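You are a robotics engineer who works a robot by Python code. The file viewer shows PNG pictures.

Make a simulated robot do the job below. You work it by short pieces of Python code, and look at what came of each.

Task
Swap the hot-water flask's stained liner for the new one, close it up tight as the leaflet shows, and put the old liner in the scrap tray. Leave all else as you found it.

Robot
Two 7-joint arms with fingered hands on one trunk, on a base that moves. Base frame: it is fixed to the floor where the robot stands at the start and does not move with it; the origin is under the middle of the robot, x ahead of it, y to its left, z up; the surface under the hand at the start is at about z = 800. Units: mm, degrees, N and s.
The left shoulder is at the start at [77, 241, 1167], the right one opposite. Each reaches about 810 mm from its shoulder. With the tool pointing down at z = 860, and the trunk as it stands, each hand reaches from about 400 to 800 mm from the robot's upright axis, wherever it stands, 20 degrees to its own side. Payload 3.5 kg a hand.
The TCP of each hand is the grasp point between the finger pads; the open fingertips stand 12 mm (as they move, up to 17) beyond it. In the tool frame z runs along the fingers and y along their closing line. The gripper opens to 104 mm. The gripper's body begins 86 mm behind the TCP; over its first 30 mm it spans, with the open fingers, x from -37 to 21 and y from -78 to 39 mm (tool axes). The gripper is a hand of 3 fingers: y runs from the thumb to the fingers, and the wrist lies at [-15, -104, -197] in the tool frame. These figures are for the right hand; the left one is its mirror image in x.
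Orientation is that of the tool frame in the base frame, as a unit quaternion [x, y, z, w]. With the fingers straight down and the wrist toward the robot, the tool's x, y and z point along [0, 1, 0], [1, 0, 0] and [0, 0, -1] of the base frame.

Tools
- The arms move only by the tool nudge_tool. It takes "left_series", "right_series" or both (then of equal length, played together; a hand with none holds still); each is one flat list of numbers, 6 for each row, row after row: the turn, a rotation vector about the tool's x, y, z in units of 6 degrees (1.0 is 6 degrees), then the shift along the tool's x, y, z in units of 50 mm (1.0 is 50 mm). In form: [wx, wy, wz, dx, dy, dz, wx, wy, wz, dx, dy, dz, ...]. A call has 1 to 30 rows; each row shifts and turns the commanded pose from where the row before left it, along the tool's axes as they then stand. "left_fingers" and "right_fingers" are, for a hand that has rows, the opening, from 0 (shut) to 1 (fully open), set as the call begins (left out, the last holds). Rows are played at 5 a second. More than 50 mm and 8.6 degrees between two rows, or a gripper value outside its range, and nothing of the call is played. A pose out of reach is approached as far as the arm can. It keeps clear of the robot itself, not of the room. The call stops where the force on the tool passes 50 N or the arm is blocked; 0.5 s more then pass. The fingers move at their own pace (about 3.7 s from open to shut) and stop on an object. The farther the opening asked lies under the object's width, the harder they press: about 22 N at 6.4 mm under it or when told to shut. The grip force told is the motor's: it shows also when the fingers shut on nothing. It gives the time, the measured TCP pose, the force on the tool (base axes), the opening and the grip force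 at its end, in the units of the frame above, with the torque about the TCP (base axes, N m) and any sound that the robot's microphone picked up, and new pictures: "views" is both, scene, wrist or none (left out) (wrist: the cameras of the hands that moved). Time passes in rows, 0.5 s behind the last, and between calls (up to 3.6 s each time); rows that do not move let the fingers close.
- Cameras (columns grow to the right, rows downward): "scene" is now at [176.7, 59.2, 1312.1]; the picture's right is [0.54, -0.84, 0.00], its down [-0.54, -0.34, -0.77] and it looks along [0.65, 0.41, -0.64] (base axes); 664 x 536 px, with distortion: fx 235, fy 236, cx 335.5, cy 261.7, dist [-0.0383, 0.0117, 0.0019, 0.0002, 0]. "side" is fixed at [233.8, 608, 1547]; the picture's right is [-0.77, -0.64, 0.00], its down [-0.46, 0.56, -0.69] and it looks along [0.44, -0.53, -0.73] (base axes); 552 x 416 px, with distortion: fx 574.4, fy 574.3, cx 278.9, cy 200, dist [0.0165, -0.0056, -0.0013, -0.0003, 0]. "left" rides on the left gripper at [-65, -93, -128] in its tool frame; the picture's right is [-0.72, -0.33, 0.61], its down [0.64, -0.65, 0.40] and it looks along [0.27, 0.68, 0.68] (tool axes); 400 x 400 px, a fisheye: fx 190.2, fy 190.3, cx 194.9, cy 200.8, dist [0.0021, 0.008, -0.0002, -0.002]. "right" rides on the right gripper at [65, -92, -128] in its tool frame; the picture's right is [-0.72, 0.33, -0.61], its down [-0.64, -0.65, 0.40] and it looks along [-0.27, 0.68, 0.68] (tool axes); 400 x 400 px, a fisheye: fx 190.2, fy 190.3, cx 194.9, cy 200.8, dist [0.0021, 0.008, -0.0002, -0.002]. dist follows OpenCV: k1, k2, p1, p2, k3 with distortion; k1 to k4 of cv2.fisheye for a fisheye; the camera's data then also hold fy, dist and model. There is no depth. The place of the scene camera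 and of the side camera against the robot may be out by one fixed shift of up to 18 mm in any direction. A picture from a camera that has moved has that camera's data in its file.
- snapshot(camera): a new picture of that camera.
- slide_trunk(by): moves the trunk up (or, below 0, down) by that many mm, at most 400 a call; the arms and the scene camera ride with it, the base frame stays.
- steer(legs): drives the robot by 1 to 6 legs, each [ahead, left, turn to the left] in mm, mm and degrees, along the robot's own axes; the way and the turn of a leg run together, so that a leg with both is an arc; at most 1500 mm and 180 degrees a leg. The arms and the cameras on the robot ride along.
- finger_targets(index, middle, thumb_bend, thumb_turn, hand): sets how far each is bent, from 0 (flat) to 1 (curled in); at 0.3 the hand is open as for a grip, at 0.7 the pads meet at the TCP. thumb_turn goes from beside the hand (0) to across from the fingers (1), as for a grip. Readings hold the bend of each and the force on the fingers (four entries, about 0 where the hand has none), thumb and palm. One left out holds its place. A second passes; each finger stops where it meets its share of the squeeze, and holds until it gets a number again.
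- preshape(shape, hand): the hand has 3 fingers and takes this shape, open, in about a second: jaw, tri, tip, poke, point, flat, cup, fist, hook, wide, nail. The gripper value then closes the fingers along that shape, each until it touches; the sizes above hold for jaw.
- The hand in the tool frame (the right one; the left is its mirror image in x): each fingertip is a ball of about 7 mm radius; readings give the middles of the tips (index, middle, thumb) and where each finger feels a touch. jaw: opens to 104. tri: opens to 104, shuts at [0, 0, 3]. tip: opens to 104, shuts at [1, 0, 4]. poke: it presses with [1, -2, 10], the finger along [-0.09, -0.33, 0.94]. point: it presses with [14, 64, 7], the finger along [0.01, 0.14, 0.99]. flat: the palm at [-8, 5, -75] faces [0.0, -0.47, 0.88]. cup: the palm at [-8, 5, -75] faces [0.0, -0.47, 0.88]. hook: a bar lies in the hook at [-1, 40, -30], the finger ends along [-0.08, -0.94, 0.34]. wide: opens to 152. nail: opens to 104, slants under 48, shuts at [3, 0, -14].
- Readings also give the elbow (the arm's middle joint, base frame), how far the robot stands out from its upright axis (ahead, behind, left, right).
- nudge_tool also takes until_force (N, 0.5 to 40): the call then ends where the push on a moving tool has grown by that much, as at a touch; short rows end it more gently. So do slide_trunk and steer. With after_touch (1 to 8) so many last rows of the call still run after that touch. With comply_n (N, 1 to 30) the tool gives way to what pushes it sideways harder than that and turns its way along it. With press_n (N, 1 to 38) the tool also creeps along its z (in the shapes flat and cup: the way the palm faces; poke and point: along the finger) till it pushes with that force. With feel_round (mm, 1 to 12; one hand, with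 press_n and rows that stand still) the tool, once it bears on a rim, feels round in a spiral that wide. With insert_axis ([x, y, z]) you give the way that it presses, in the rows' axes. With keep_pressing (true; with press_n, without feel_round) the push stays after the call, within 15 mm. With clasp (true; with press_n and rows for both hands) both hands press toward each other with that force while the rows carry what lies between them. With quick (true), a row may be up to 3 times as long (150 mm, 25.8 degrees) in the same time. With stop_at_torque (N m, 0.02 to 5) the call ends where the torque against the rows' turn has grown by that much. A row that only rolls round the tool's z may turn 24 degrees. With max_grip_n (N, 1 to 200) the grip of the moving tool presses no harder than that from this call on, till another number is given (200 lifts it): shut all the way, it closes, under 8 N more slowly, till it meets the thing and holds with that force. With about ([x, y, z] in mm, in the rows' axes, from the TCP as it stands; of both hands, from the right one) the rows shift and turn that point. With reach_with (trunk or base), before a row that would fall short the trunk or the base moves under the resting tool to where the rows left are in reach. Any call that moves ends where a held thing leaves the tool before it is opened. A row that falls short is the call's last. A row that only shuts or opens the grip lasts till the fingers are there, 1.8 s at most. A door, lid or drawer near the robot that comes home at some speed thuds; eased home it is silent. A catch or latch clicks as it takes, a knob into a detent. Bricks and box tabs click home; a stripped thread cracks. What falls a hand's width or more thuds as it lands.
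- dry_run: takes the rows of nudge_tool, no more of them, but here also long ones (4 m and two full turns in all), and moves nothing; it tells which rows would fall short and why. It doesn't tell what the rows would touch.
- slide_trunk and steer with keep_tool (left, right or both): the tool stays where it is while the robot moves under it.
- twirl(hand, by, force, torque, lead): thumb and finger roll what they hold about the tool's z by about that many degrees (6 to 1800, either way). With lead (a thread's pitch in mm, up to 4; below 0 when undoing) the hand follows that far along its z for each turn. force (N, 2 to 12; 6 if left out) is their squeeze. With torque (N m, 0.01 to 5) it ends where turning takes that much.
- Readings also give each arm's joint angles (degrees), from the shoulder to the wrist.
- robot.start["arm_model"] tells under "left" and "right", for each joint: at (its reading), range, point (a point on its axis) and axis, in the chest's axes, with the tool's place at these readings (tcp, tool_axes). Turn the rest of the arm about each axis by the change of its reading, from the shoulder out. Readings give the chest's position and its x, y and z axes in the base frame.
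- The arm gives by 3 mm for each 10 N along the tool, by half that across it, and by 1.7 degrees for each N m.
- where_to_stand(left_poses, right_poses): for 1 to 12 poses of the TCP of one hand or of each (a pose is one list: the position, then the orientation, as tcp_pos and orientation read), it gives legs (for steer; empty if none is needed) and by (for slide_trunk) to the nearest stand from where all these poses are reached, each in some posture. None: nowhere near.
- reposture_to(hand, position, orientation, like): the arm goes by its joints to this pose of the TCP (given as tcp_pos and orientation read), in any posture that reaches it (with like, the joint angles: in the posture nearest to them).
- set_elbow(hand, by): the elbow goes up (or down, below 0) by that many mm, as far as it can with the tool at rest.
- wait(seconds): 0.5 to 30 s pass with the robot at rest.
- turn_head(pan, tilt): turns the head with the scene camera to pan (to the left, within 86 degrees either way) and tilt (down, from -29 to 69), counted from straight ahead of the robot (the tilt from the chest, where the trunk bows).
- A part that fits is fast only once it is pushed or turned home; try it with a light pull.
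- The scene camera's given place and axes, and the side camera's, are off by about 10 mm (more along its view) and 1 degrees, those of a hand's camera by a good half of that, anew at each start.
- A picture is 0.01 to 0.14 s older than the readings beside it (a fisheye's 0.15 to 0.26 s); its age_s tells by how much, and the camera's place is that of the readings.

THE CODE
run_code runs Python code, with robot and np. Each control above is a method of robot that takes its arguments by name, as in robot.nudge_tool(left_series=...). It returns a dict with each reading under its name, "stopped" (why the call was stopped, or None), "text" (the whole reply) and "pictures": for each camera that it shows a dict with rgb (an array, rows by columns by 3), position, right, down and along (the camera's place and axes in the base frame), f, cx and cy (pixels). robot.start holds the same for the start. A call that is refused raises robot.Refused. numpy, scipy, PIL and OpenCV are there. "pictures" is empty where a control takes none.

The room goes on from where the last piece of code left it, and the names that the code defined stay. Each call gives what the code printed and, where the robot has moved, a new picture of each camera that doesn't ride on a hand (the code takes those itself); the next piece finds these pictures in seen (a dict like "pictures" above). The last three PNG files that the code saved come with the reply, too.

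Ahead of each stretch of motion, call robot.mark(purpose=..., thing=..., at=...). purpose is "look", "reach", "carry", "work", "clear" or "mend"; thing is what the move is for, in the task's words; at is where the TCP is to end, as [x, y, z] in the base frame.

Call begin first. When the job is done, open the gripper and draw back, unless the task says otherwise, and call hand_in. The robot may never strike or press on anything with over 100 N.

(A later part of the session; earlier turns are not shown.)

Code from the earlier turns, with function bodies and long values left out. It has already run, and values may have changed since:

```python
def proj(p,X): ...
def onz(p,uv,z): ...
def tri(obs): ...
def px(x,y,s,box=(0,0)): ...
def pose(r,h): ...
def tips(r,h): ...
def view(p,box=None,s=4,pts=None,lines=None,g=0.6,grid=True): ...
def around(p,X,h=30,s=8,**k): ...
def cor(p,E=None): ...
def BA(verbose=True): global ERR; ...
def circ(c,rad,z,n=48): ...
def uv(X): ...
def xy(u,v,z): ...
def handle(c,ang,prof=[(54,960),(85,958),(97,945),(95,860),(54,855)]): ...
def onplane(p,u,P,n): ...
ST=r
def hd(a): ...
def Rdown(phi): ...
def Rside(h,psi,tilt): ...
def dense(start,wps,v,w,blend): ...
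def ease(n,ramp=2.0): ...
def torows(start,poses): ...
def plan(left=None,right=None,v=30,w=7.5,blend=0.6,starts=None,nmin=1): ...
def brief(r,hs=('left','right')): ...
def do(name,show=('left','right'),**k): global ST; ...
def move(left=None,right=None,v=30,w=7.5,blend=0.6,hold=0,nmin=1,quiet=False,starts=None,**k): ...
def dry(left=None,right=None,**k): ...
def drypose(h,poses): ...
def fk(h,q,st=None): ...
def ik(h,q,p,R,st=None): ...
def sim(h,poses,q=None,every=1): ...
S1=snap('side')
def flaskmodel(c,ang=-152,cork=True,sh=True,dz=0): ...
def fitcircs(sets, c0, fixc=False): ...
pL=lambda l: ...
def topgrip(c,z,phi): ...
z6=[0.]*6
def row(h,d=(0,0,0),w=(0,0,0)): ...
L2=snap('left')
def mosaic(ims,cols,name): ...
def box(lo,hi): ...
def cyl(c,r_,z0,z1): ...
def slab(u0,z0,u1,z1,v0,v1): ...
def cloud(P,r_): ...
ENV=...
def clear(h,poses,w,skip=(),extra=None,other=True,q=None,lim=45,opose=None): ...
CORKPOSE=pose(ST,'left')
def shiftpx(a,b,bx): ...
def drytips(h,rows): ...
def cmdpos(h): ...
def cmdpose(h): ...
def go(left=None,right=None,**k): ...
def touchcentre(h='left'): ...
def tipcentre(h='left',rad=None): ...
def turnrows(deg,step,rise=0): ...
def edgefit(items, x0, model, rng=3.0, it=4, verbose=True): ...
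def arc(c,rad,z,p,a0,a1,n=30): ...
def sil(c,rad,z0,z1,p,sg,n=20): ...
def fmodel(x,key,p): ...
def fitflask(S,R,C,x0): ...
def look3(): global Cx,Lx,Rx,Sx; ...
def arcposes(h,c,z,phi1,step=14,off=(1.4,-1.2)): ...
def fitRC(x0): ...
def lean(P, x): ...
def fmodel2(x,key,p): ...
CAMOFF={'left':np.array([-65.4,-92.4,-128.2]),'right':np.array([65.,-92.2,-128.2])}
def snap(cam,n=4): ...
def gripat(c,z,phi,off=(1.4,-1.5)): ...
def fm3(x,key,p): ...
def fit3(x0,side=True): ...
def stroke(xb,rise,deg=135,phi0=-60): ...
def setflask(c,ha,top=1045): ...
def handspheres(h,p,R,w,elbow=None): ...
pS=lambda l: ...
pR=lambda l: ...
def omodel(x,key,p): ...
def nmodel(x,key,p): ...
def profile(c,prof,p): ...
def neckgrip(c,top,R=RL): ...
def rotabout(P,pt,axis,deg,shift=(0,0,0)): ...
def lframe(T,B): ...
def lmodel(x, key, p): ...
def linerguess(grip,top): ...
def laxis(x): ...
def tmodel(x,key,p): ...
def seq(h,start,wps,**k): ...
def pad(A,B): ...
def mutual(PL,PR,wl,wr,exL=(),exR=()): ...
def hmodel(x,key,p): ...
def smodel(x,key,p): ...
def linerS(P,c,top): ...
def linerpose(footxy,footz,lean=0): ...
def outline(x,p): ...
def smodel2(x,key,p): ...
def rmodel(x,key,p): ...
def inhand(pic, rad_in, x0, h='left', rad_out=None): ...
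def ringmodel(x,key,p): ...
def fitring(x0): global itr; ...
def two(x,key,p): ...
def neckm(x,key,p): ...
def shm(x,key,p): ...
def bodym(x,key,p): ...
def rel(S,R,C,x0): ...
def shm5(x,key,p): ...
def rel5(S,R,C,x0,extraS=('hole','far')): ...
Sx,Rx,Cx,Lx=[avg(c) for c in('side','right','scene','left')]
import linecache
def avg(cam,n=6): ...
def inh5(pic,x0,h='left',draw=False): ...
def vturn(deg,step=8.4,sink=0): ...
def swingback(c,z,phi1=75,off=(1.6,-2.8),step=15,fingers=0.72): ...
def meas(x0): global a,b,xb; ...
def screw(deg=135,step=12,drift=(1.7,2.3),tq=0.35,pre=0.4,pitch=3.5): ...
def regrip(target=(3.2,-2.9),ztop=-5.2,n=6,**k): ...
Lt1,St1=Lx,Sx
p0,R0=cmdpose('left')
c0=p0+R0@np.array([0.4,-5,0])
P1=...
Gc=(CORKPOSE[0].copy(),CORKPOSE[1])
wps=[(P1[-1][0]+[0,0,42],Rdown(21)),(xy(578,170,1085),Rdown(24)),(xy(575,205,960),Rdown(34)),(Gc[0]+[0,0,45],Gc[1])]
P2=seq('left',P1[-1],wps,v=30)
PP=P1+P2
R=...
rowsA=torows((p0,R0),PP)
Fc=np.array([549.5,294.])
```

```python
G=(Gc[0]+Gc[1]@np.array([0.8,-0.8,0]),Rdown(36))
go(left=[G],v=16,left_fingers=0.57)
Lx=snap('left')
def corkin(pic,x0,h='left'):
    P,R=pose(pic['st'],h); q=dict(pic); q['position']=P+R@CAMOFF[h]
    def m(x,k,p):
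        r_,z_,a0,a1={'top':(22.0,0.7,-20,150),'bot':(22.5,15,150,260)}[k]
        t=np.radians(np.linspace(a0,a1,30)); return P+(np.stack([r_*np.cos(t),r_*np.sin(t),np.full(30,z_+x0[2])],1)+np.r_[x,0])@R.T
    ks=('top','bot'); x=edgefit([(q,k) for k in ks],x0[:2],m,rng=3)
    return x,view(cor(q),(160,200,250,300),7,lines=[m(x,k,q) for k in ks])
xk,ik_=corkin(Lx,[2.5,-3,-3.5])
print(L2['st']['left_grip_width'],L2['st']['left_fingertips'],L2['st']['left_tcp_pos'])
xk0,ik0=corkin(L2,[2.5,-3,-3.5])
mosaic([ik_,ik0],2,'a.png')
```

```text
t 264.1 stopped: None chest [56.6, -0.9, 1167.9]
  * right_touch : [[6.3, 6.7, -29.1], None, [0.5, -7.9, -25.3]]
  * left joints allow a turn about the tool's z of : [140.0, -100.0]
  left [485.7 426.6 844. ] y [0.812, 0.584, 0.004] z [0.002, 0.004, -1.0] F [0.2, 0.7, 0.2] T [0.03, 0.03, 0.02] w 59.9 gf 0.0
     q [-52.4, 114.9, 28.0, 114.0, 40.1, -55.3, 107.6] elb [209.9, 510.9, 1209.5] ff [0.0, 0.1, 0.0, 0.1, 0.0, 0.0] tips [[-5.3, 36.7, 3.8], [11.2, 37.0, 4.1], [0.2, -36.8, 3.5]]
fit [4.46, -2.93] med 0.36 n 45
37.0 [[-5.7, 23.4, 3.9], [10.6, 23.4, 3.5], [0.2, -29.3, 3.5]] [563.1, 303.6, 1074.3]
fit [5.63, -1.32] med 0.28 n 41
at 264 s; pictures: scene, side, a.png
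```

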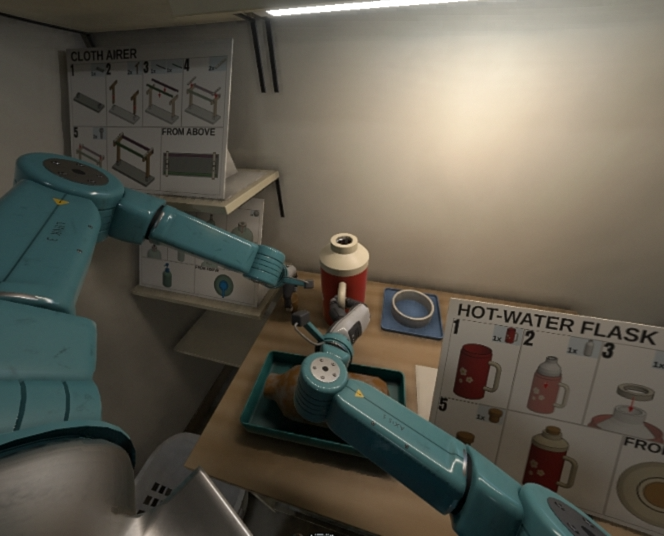

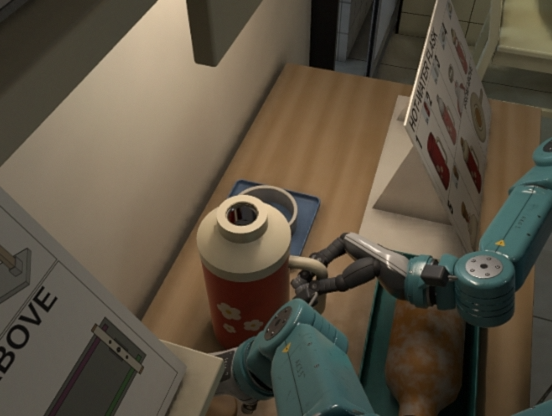

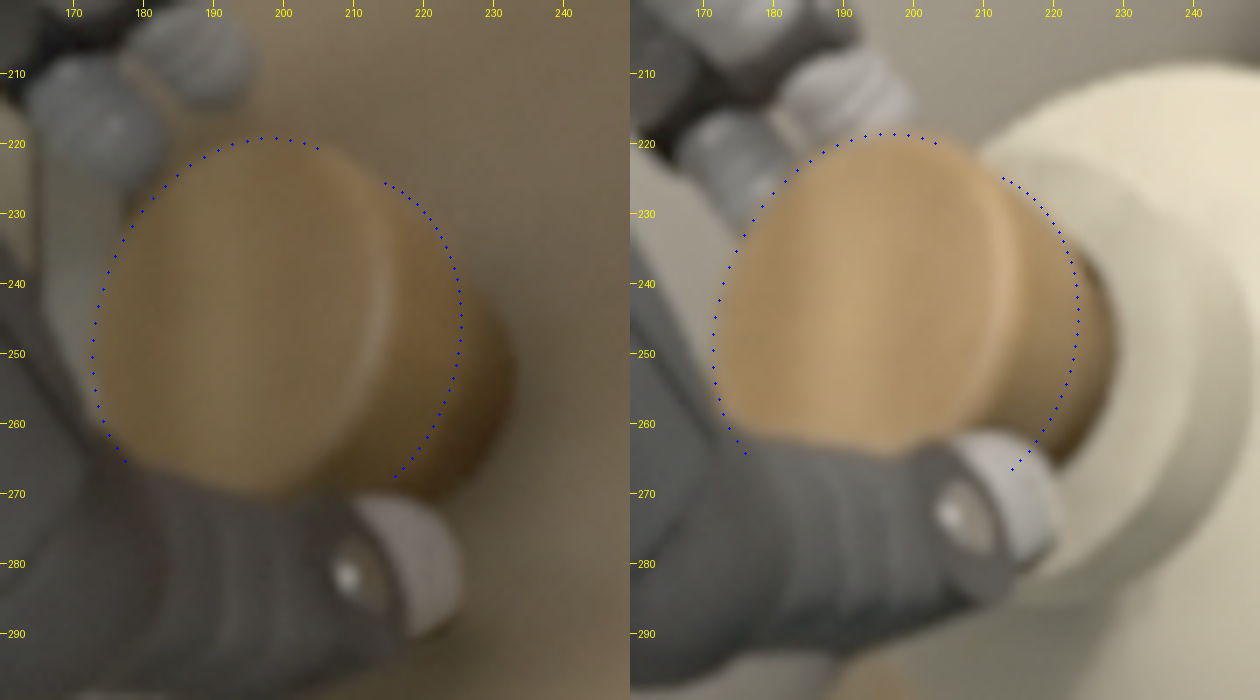

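```python
do('nudge_tool',show=('left',),left_series=[0,0,0,0,-0.5/50,0.5/50]+z6*5,left_fingers=0,max_grip_n=22)
Lx=snap('left'); Lck=Lx; xk,ik_=corkin(Lx,[4.5,-2,-3.5]); print(tipcentre())
mosaic([ik_,ik0],2,'a.png')
p0,R0=cmdpose('left'); FC=np.array([549.6,291.3]); OFFK=tuple(tipcentre()[1][:2])
Gt=gripat(FC,1107,25,OFFK); Gd=gripat(FC,1097,25,OFFK)
wps=[(p0+np.array([-3,-2,45]),R0),(xy(575,205,960),Rdown(34)),(xy(578,168,1107),Rdown(27)),Gt,Gd]
PP=seq('left',(p0,R0),wps,v=28,blend=0.5)
for p,R in PP: print(p.round(0),end=' ')
clear('left',PP,40,skip=('cork',),extra=[((0.6,-3,26),17),((14,-3,38),4),((-14,-3,38),4),((0,11,38),4),((0,-17,38),4)])
rowsA=torows((p0,R0),PP); print(len(rowsA)//6, robot.dry_run(left_series=rowsA)['text'])
```

```text
t 266.8 stopped: None chest [56.5, -0.7, 1167.8]
  * left_mean force : [0.13, 0.24, 0.21]
  * left_touch : [[-6.0, 19.4, 3.4], [8.7, 18.7, 2.7], [0.1, -23.9, 2.9]]
  * right_mean force : [-0.69, 0.69, 0.53]
  * right_touch : [[7.2, 7.5, -29.3], None, [0.0, -7.0, -25.3]]
  * left joints allow a turn about the tool's z of : [140.0, -100.0]
  left [485.6 426.8 843.7] y [0.811, 0.586, 0.004] z [0.002, 0.004, -1.0] F [0.3, -0.2, -0.4] T [-0.01, 0.01, 0.01] w 35.3 gf 21.0
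     q [-52.5, 114.8, 28.1, 114.0, 40.1, -55.3, 107.6] elb [211.8, 509.4, 1207.9] ff [12.1, 7.1, 0.1, 0.1, 19.1, 0.0] tips [[-7.5, 23.4, 4.4], [10.3, 24.2, 4.9], [0.2, -27.9, 2.6]]
fit [3.94, -1.51] med 0.45 n 43
(array([483.5, 426.3, 840.1]), array([ 0.8, -2.1,  3.6]))
[483. 426. 850.] [482. 425. 867.] [478. 422. 893.] [471. 416. 918.] [464. 409. 942.] [460. 402. 967.] [461. 396. 993.] [ 464.  390. 1019.] [ 467.  385. 1045.] [ 470.  379. 1071.] [ 474.  372. 1095.] [ 486.  358. 1106.] [ 505.  340. 1107.] [ 523.  320. 1107.] [ 541.  302. 1106.] [ 549.  294. 1101.] [ 552.  291. 1097.] left 17 poses; held/table 3@0, held/flasktop 4@16, held/cone 32@16, cam/flask 33@0, thumbtip/table 34@0, tip/table 34@0, tip/flasktop 35@16, thumbtip/flasktop 35@16, forearm/shelfUp 41@1, palm/leafSoap 41@0, held/flask 42@16, cam/handle 43@0, cam/o_thumb 44@0 | q [-29. 136.  45. 106.  86. -68.  80.] elbow uv [ 380.  316. 1334.]
17 every row is in reach
left fingertips at the last pose, as now bent (base frame): [[577.0, 295.0, 1093.0], [569.0, 311.0, 1093.0], [526.0, 279.0, 1094.0]]
at 267 s; pictures: scene, side, a.png
```

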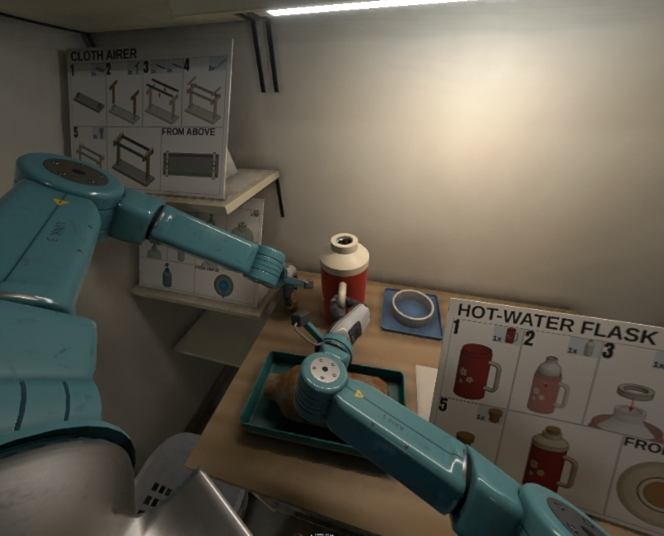

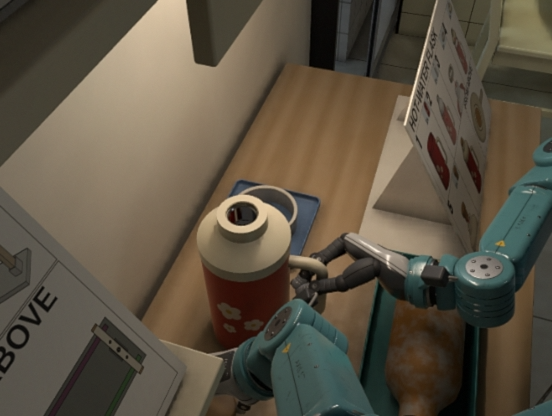

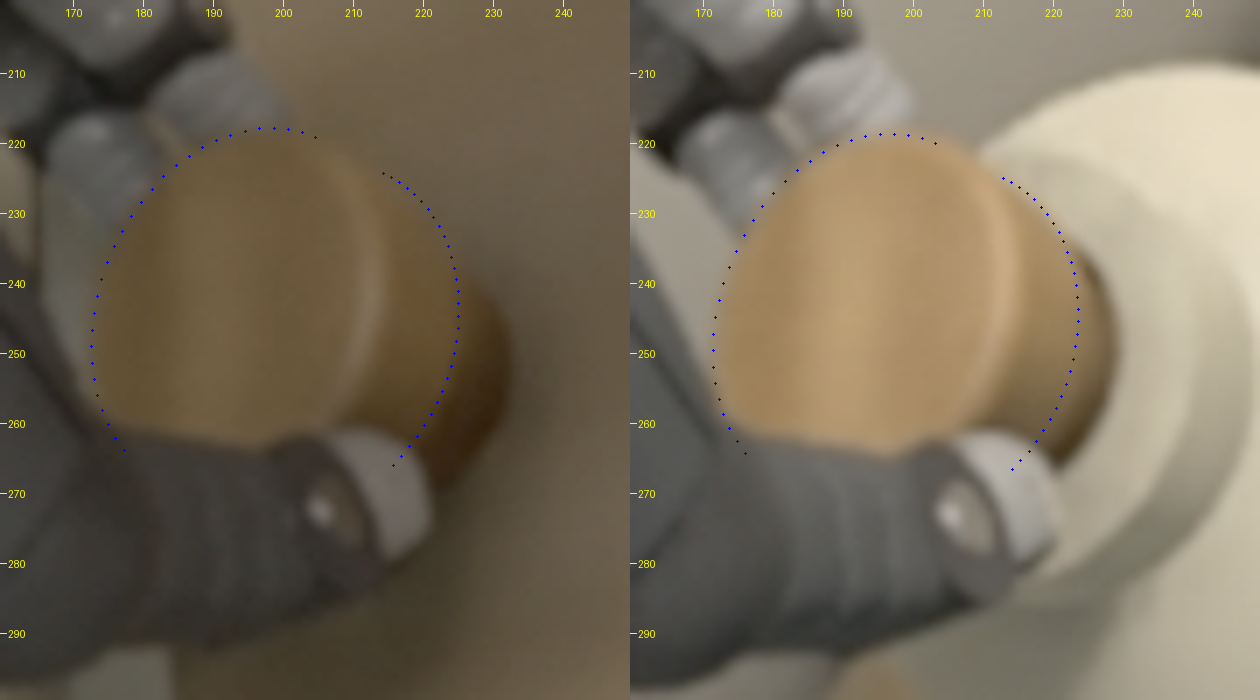

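```python
robot.mark(purpose='carry',thing='cork of the flask',at=[551.8,291.5,1062])
do('nudge_tool',left_series=rowsA)
look3(); a,b=rel5(Sx,Rx,Cx,[550,291.3,-0.5],extraS=()); xk,ik_=corkin(Lx,[4.5,-2,-3.5]); print(tipcentre(),cmdpos('left'))
mosaic([view(Rx,(50,80,140,170),7),view(Sx,(200,150,290,240),7),view(Lx,(160,195,260,295),6.2)],3,'a.png')
```

```text
t 270.7 stopped: None chest [57.3, 0.3, 1167.9]
  * left_touch : [[-6.4, 19.9, 3.9], [8.3, 20.7, 2.5], [-0.2, -24.3, 2.8]]
  * right_touch : [[6.9, 8.0, -30.0], None, [0.1, -6.9, -25.8]]
  * left joints allow a turn about the tool's z of : [140.0, -50.0]
  left [ 550.8  289.9 1097.6] y [0.904, 0.428, -0.002] z [-0.0, -0.004, -1.0] F [-0.1, -0.1, -1.5] T [0.01, 0.03, 0.01] w 35.0 gf 22.0
     q [-28.5, 136.4, 44.7, 105.9, 86.0, -68.0, 80.6] elb [235.3, 432.7, 1336.2] ff [13.1, 6.9, 0.0, 0.0, 20.5, 0.0] tips [[-7.5, 23.4, 4.4], [10.3, 24.2, 4.9], [0.2, -27.9, 2.6]]
  right [477.2 264.4 931.1] y [0.837, -0.547, -0.004] z [0.511, 0.785, -0.349] F [-0.4, -0.6, 0.6] T [-0.01, 0.05, -0.01] w 0.0 gf 10.5
     q [56.3, -18.5, -87.8, 77.8, -25.0, -77.4, 157.4] elb [280.5, -117.2, 976.5] ff [2.8, 0.0, 0.1, 0.0, 3.0, 0.0] tips [[5.9, 3.2, 4.7], [-11.4, 3.3, 2.0], [-0.1, -4.5, 3.1]]
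shoulder [549.97, 291.25, 0.08, 0.57, -1.32] shell [548.87, 291.66] diff [1.1, -0.41]
fit [5.27, -0.68] med 0.2 n 44
(array([ 548.6,  289.7, 1094. ]), array([ 0.8, -2.1,  3.6])) [ 551.9  291.3 1097.2]
at 271 s; pictures: scene, side, a.png
```

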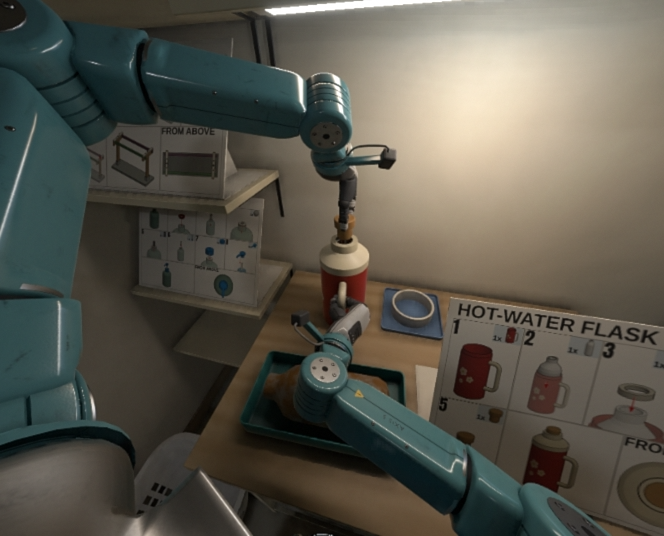

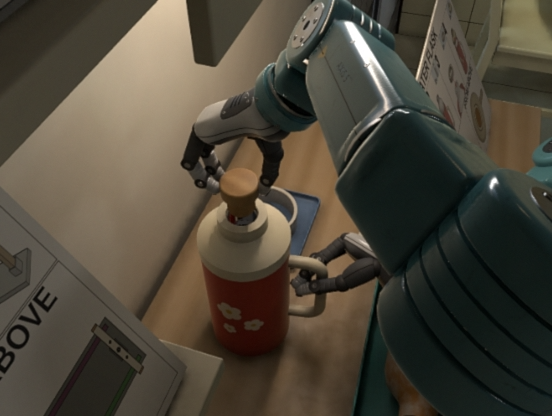

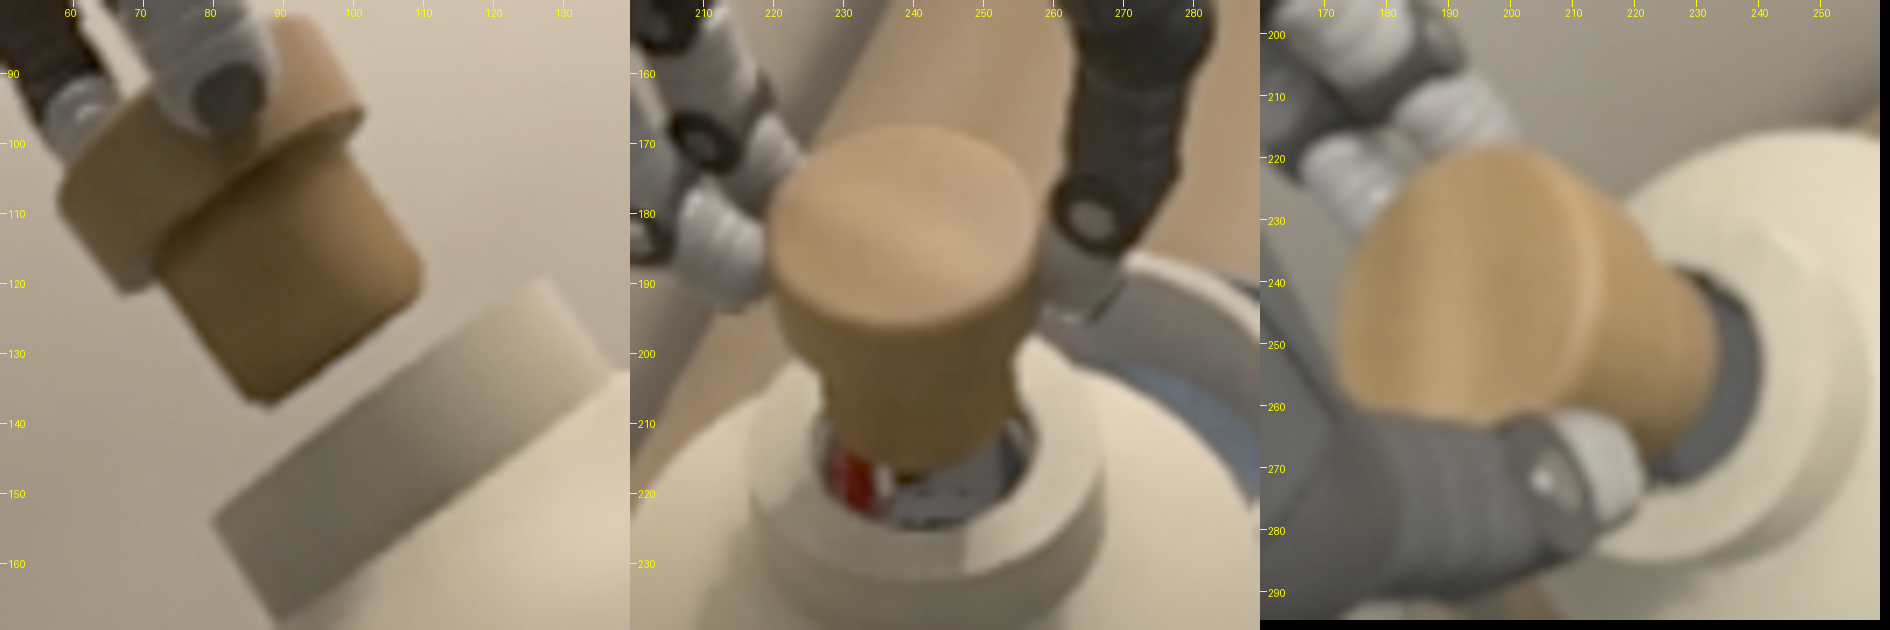

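```python
def stemm(x,key,p):
    c=x[:2]
    return {'l':lambda:sil(c,x[2],1060,1078,p,-1,10),'r':lambda:sil(c,x[2],1060,1078,p,1,10),'ls':lambda:sil(c,x[2],1059,1066,p,-1,6),'rs':lambda:sil(c,x[2],1059,1066,p,1,6),'hl':lambda:sil(c,22.5,1085,1095,p,-1,6),'hr':lambda:sil(c,22.5,1085,1095,p,1,6)}[key]()
def colm(x,key,p):
    c=x[:2]
    return {'l':lambda:sil(c,x[2],1035,1046,p,-1,8),'r':lambda:sil(c,x[2],1035,1046,p,1,8),'hl':lambda:arc(c,18.7,1048,p,-100,-60,8),'hr':lambda:arc(c,18.7,1048,p,60,100,8)}[key]()
ks=edgefit([(Rx,'l'),(Rx,'r'),(Sx,'ls'),(Sx,'rs')],[549,291.5,16],stemm,rng=2.5)
kc=edgefit([(Rx,'l'),(Rx,'r'),(Sx,'hl'),(Sx,'hr')],[549,291,30],colm,rng=2.5)
print(ks[:2]-kc[:2])
mosaic([view(cor(Rx),(50,80,140,170),10,lines=[stemm(ks,k,Rx) for k in 'lr']+[colm(kc,k,Rx) for k in 'lr']),view(cor(Sx),(200,150,290,240),10,lines=[stemm(ks,k,Sx) for k in ('ls','rs','hl','hr')]+[colm(kc,k,Sx) for k in ('l','r','hl','hr')])],2,'a.png')
```

```text
fit [549.74, 291.07, 16.27] med 0.01 n 35
fit [549.58, 290.89, 30.56] med 0.18 n 34
[0.2 0.2]
at 271 s; pictures: a.png
```

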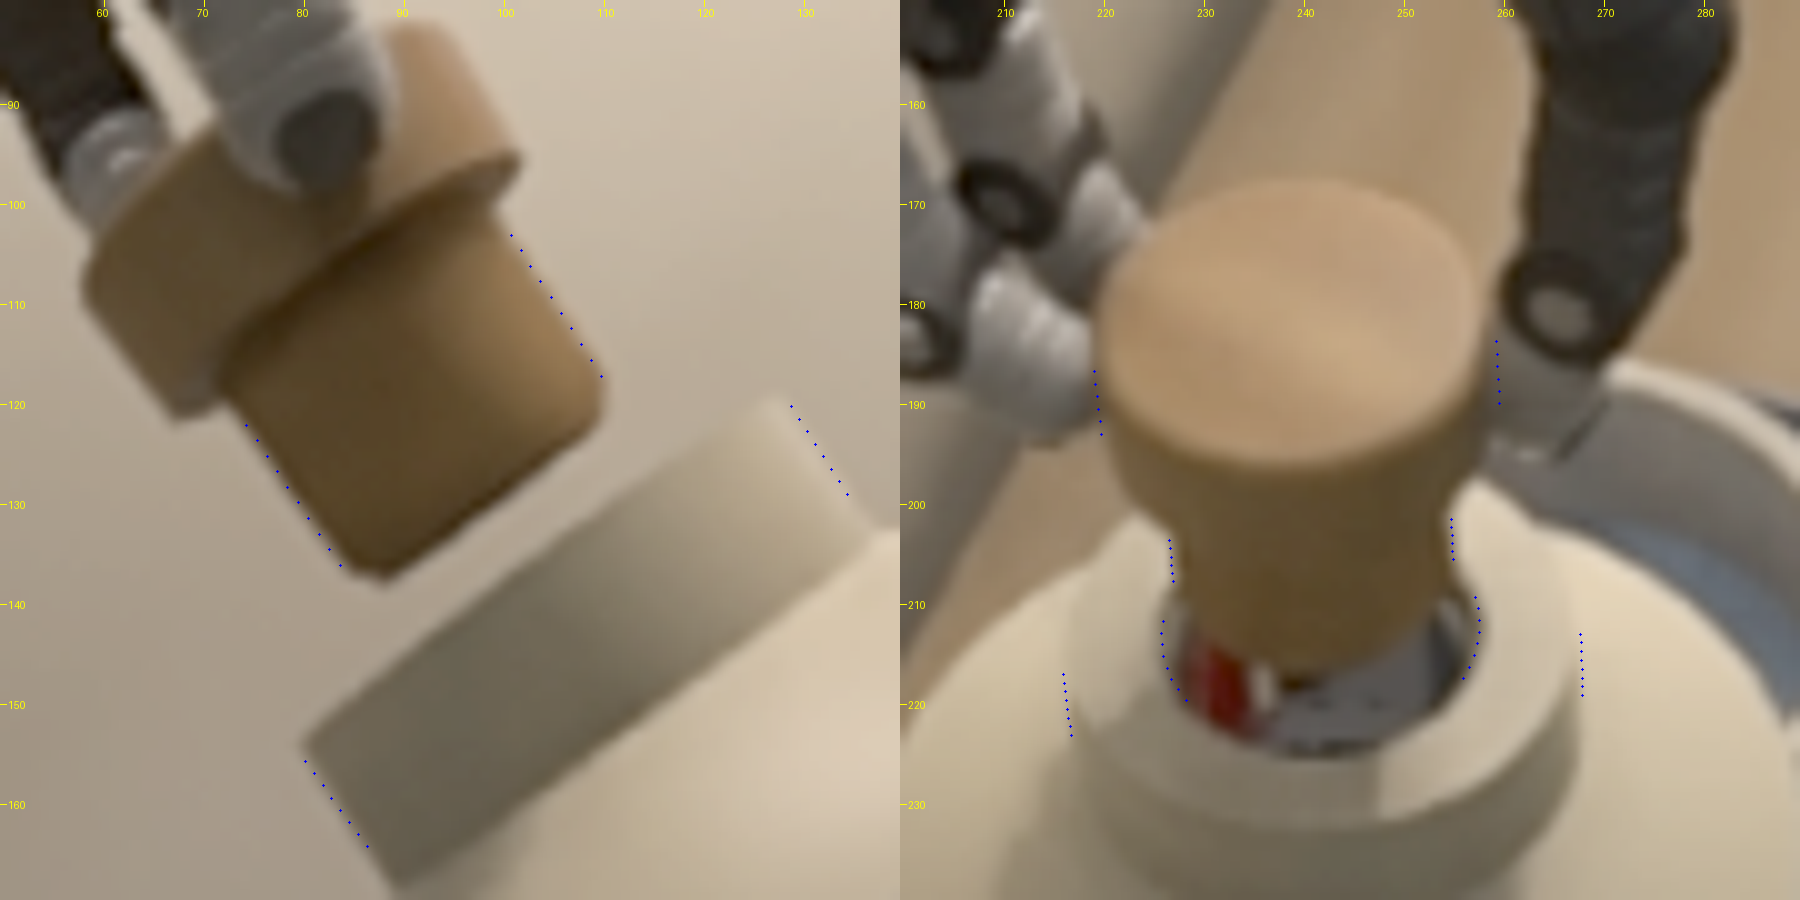

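```python
robot.mark(purpose='work',thing='cork of the flask',at=[551.7,291.1,1062])
rows=row('left',(-0.15,-0.15,-3))+row('left',(0,0,-4))*5+row('left',(0,0,-2.5))*6
do('nudge_tool',left_series=rows,until_force=5)
print([l for l in ST['text'].split('\n') if not l.startswith(('left_','right_'))][7:])
look3(); print(cmdpos('left')); xk,ik_=corkin(Lx,[4.5,-2,-3.5])
mosaic([view(Rx,(65,90,155,180),7),view(Sx,(200,165,290,255),7),view(Lx,(160,195,260,295),6.2)],3,'a.png')
```

```text
t 273.3 stopped: None chest [57.0, 1.4, 1168.1]
  * left_touch : [[-5.8, 20.0, 4.0], [8.8, 19.8, 2.7], [-0.1, -22.7, 3.1]]
  * right_touch : [[7.6, 7.6, -29.2], None, [0.3, -7.3, -26.3]]
  * left joints allow a turn about the tool's z of : [140.0, -60.0]
  left [ 552.2  290.5 1059.9] y [0.907, 0.421, 0.003] z [0.005, -0.003, -1.0] F [-0.3, -0.4, 5.0] T [0.01, 0.03, -0.04] w 35.0 gf 22.0
     q [-32.7, 135.3, 43.9, 108.6, 80.3, -65.5, 85.0] elb [246.1, 438.7, 1320.8] ff [13.1, 7.1, 0.1, 0.1, 20.8, 0.0] tips [[-7.5, 23.4, 4.4], [10.3, 24.2, 4.9], [0.2, -27.9, 2.6]]
  right [477.3 264.2 931.1] y [0.837, -0.547, -0.004] z [0.511, 0.785, -0.349] F [1.0, -0.1, -0.2] T [-0.02, -0.01, -0.02] w 0.0 gf 9.6
     q [56.3, -18.5, -87.8, 77.6, -25.0, -77.2, 157.6] elb [283.2, -116.7, 978.5] ff [2.6, 0.0, 0.1, 0.1, 2.5, 0.1] tips [[5.9, 3.2, 4.7], [-11.4, 3.3, 2.0], [-0.1, -4.5, 3.1]]
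['head pan, tilt: [34.9, 36.0]']
[ 551.7  291.1 1059.2]
fit [4.2, -1.79] med 0.4 n 57
at 273 s; pictures: scene, side, a.png
```

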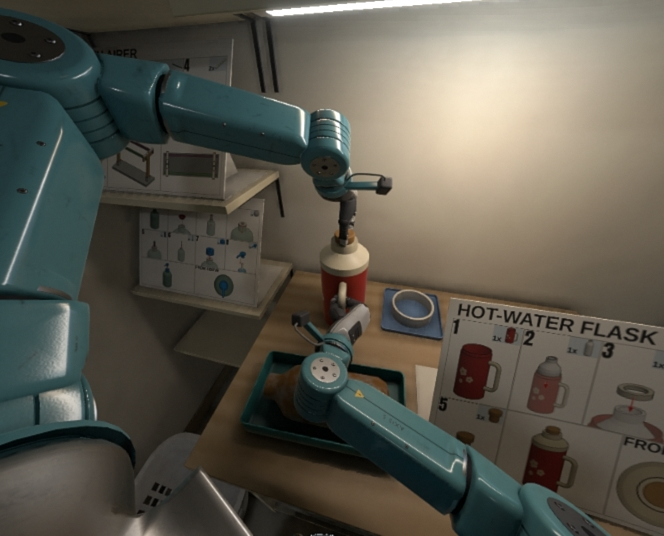

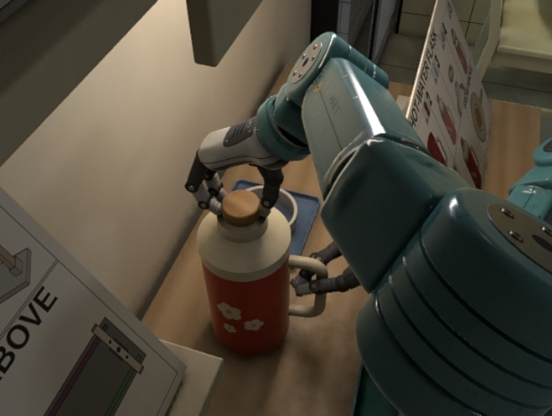

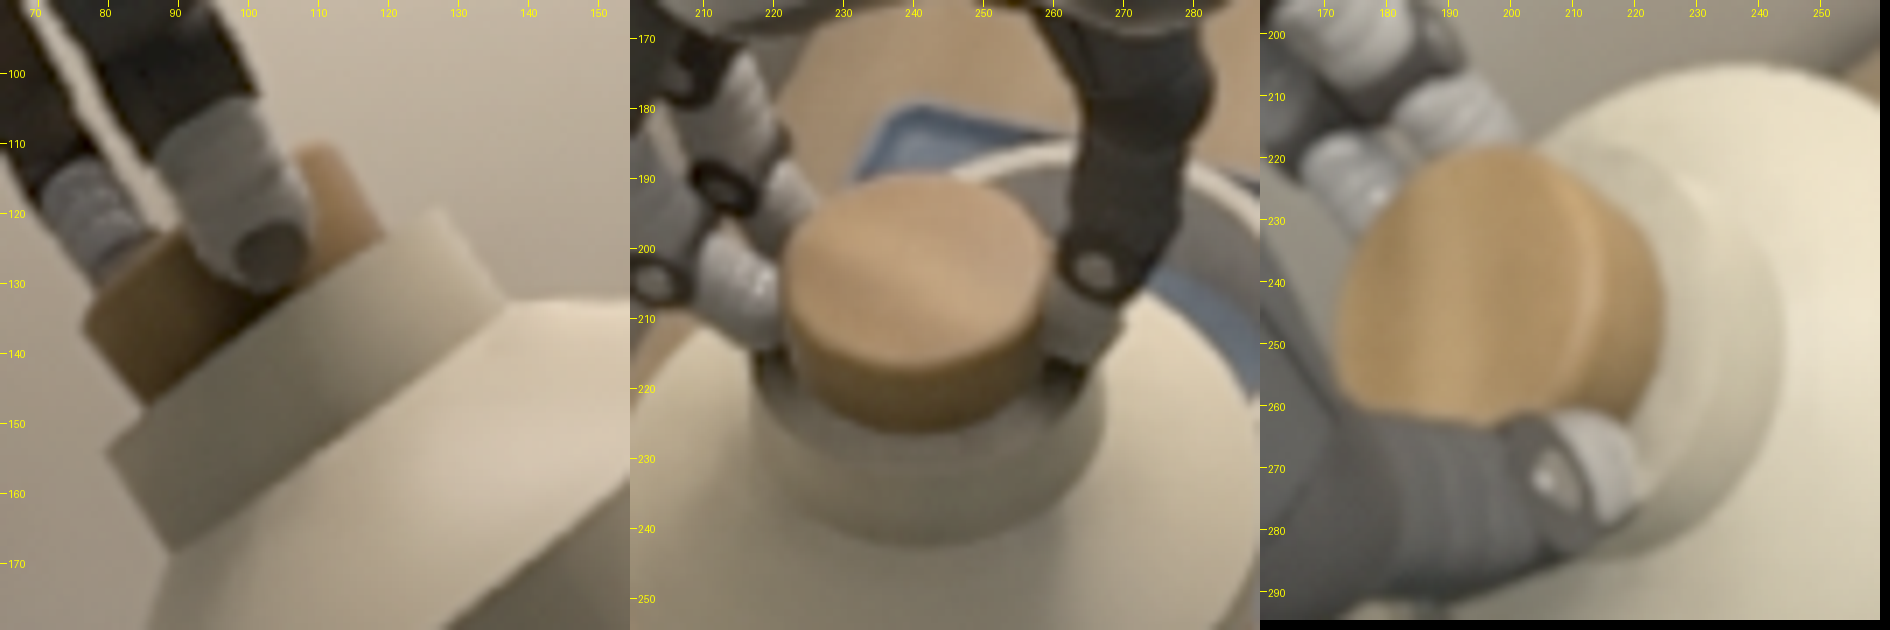

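```python
print('first pull:',L2['st']['left_ft_force'],L2['st'].get('left_mean force'),L2['st']['stopped'])
Rk0,Sk0=Rx,Sx
do('nudge_tool',show=('left',),left_series=row('left',(0,0,-1.0))*4+z6*2,until_force=10)
print([l for l in ST['text'].split('\n') if not l.startswith(('left_','right_'))][7:])
look3(); Rk1,Sk1=Rx,Sx; print(cmdpos('left'),shiftpx(Sk0,Sk1,(226,206,256,228)),shiftpx(Sk0,Sk1,(215,232,270,250))); xk,ik_=corkin(Lx,[4.5,-2,-3.5])
mosaic([view(Rx,(65,90,155,180),7),view(Sx,(200,165,290,255),7),view(S1,(180,165,270,255),7)],3,'a.png')
```

```text
first pull: [-0.5, 0.3, 0.0] None None
t 274.7 stopped: None chest [56.7, 1.2, 1168.1]
  * left_mean force : [0.53, -0.24, 10.88]
  * left_touch : [[-5.3, 19.8, 3.8], [9.3, 20.3, 2.6], [-1.4, -23.7, 2.8]]
  * right_mean force : [0.85, 0.5, 0.11]
  * right_touch : [[6.6, 8.0, -29.1], None, [0.4, -7.3, -26.2]]
  * left joints allow a turn about the tool's z of : [140.0, -60.0]
  left [ 552.1  290.8 1059.4] y [0.908, 0.419, 0.006] z [0.008, -0.003, -1.0] F [0.3, 0.2, 11.9] T [-0.01, 0.05, -0.04] w 35.3 gf 22.1
     q [-32.7, 135.1, 43.8, 108.8, 79.9, -65.3, 85.1] elb [243.0, 441.8, 1320.9] ff [14.5, 8.9, 0.0, 0.1, 21.6, 0.1] tips [[-5.5, 23.6, 3.9], [10.3, 24.2, 4.9], [-1.1, -28.5, 3.3]]
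['head pan, tilt: [34.9, 36.0]']
[ 551.9  291.  1055.2] (array([0.1, 0.1], dtype=float32), 0.999427978224045) (array([0. , 0.1], dtype=float32), 0.9985842160066843)
fit [4.79, -1.73] med 0.46 n 55
at 275 s; pictures: scene, side, a.png
```

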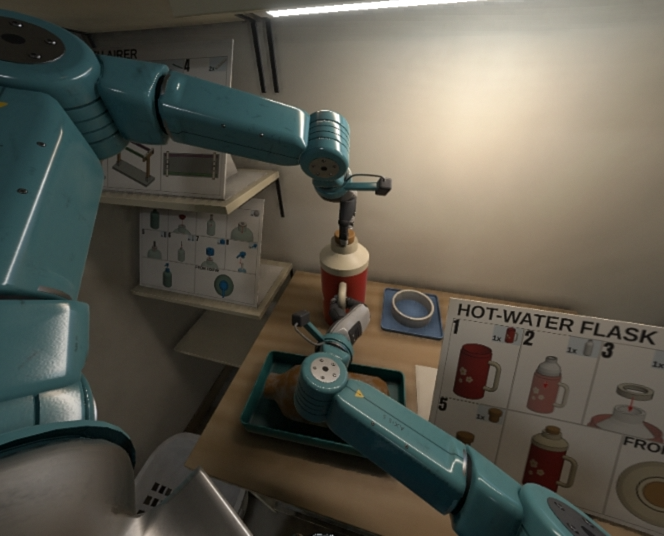

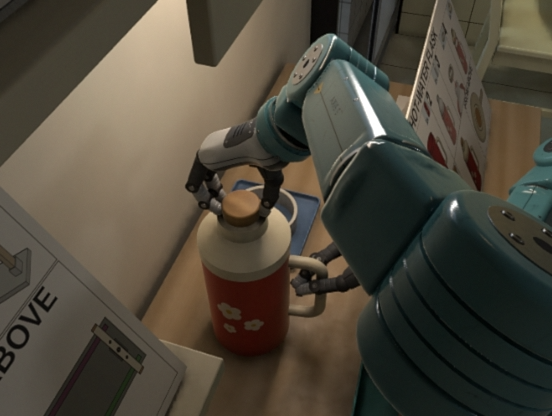

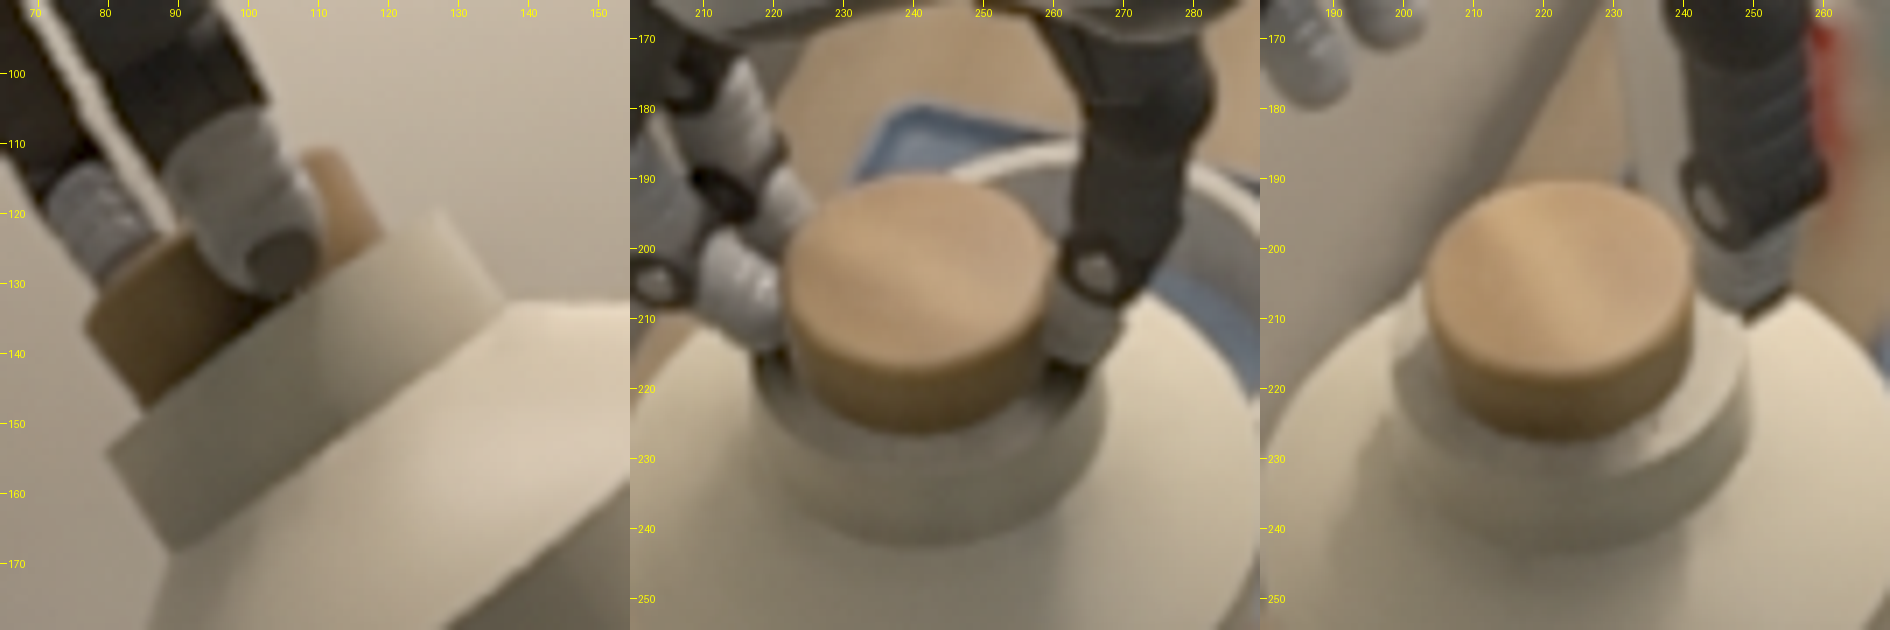

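```python
do('nudge_tool',show=('left',),left_series=row('left',(0,0,2.2))*2+row('left',(0,0,1.0))*2+z6*4)
look3(); print(cmdpos('left'),shiftpx(Sk1,Sx,(226,206,256,228))[0].round(2).tolist(),shiftpx(Sk1,Sx,(215,232,270,250))[0].round(2).tolist(),shiftpx(Rk1,Rx,(72,131,86,145))[0].round(2).tolist(),shiftpx(Rk1,Rx,(75,150,95,172))[0].round(2).tolist())
mosaic([view(Rk1,(65,90,155,180),7),view(Rx,(65,90,155,180),7),view(Sx,(200,165,290,255),7)],3,'a.png')
```

```text
t 276.4 stopped: None chest [57.3, 1.6, 1168.0]
  * left_mean force : [0.2, -0.15, 0.13]
  * left_touch : [[-4.0, 20.7, 4.8], [10.0, 20.2, 2.7], [-1.6, -24.0, 2.4]]
  * right_mean force : [0.1, -0.24, 0.09]
  * right_touch : [[7.6, 7.6, -30.4], None, [-0.1, -6.8, -26.1]]
  * left joints allow a turn about the tool's z of : [140.0, -60.0]
  left [ 551.5  290.1 1062. ] y [0.908, 0.419, 0.001] z [0.002, -0.001, -1.0] F [0.0, -0.7, 1.1] T [-0.02, 0.01, -0.01] w 34.5 gf 22.2
     q [-32.5, 135.2, 43.8, 108.7, 80.5, -65.6, 84.8] elb [244.4, 436.5, 1322.4] ff [13.8, 8.9, 0.0, 0.1, 21.7, 0.0] tips [[-5.1, 24.5, 3.6], [10.3, 24.2, 4.9], [-1.1, -28.5, 3.3]]
[ 551.6  291.1 1061.4] [-0.05999999865889549, 0.5400000214576721] [-0.10999999940395355, 0.03999999910593033] [-0.7599999904632568, 0.28999999165534973] [-0.12999999523162842, 0.029999999329447746]
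at 276 s; pictures: scene, side, a.png
```

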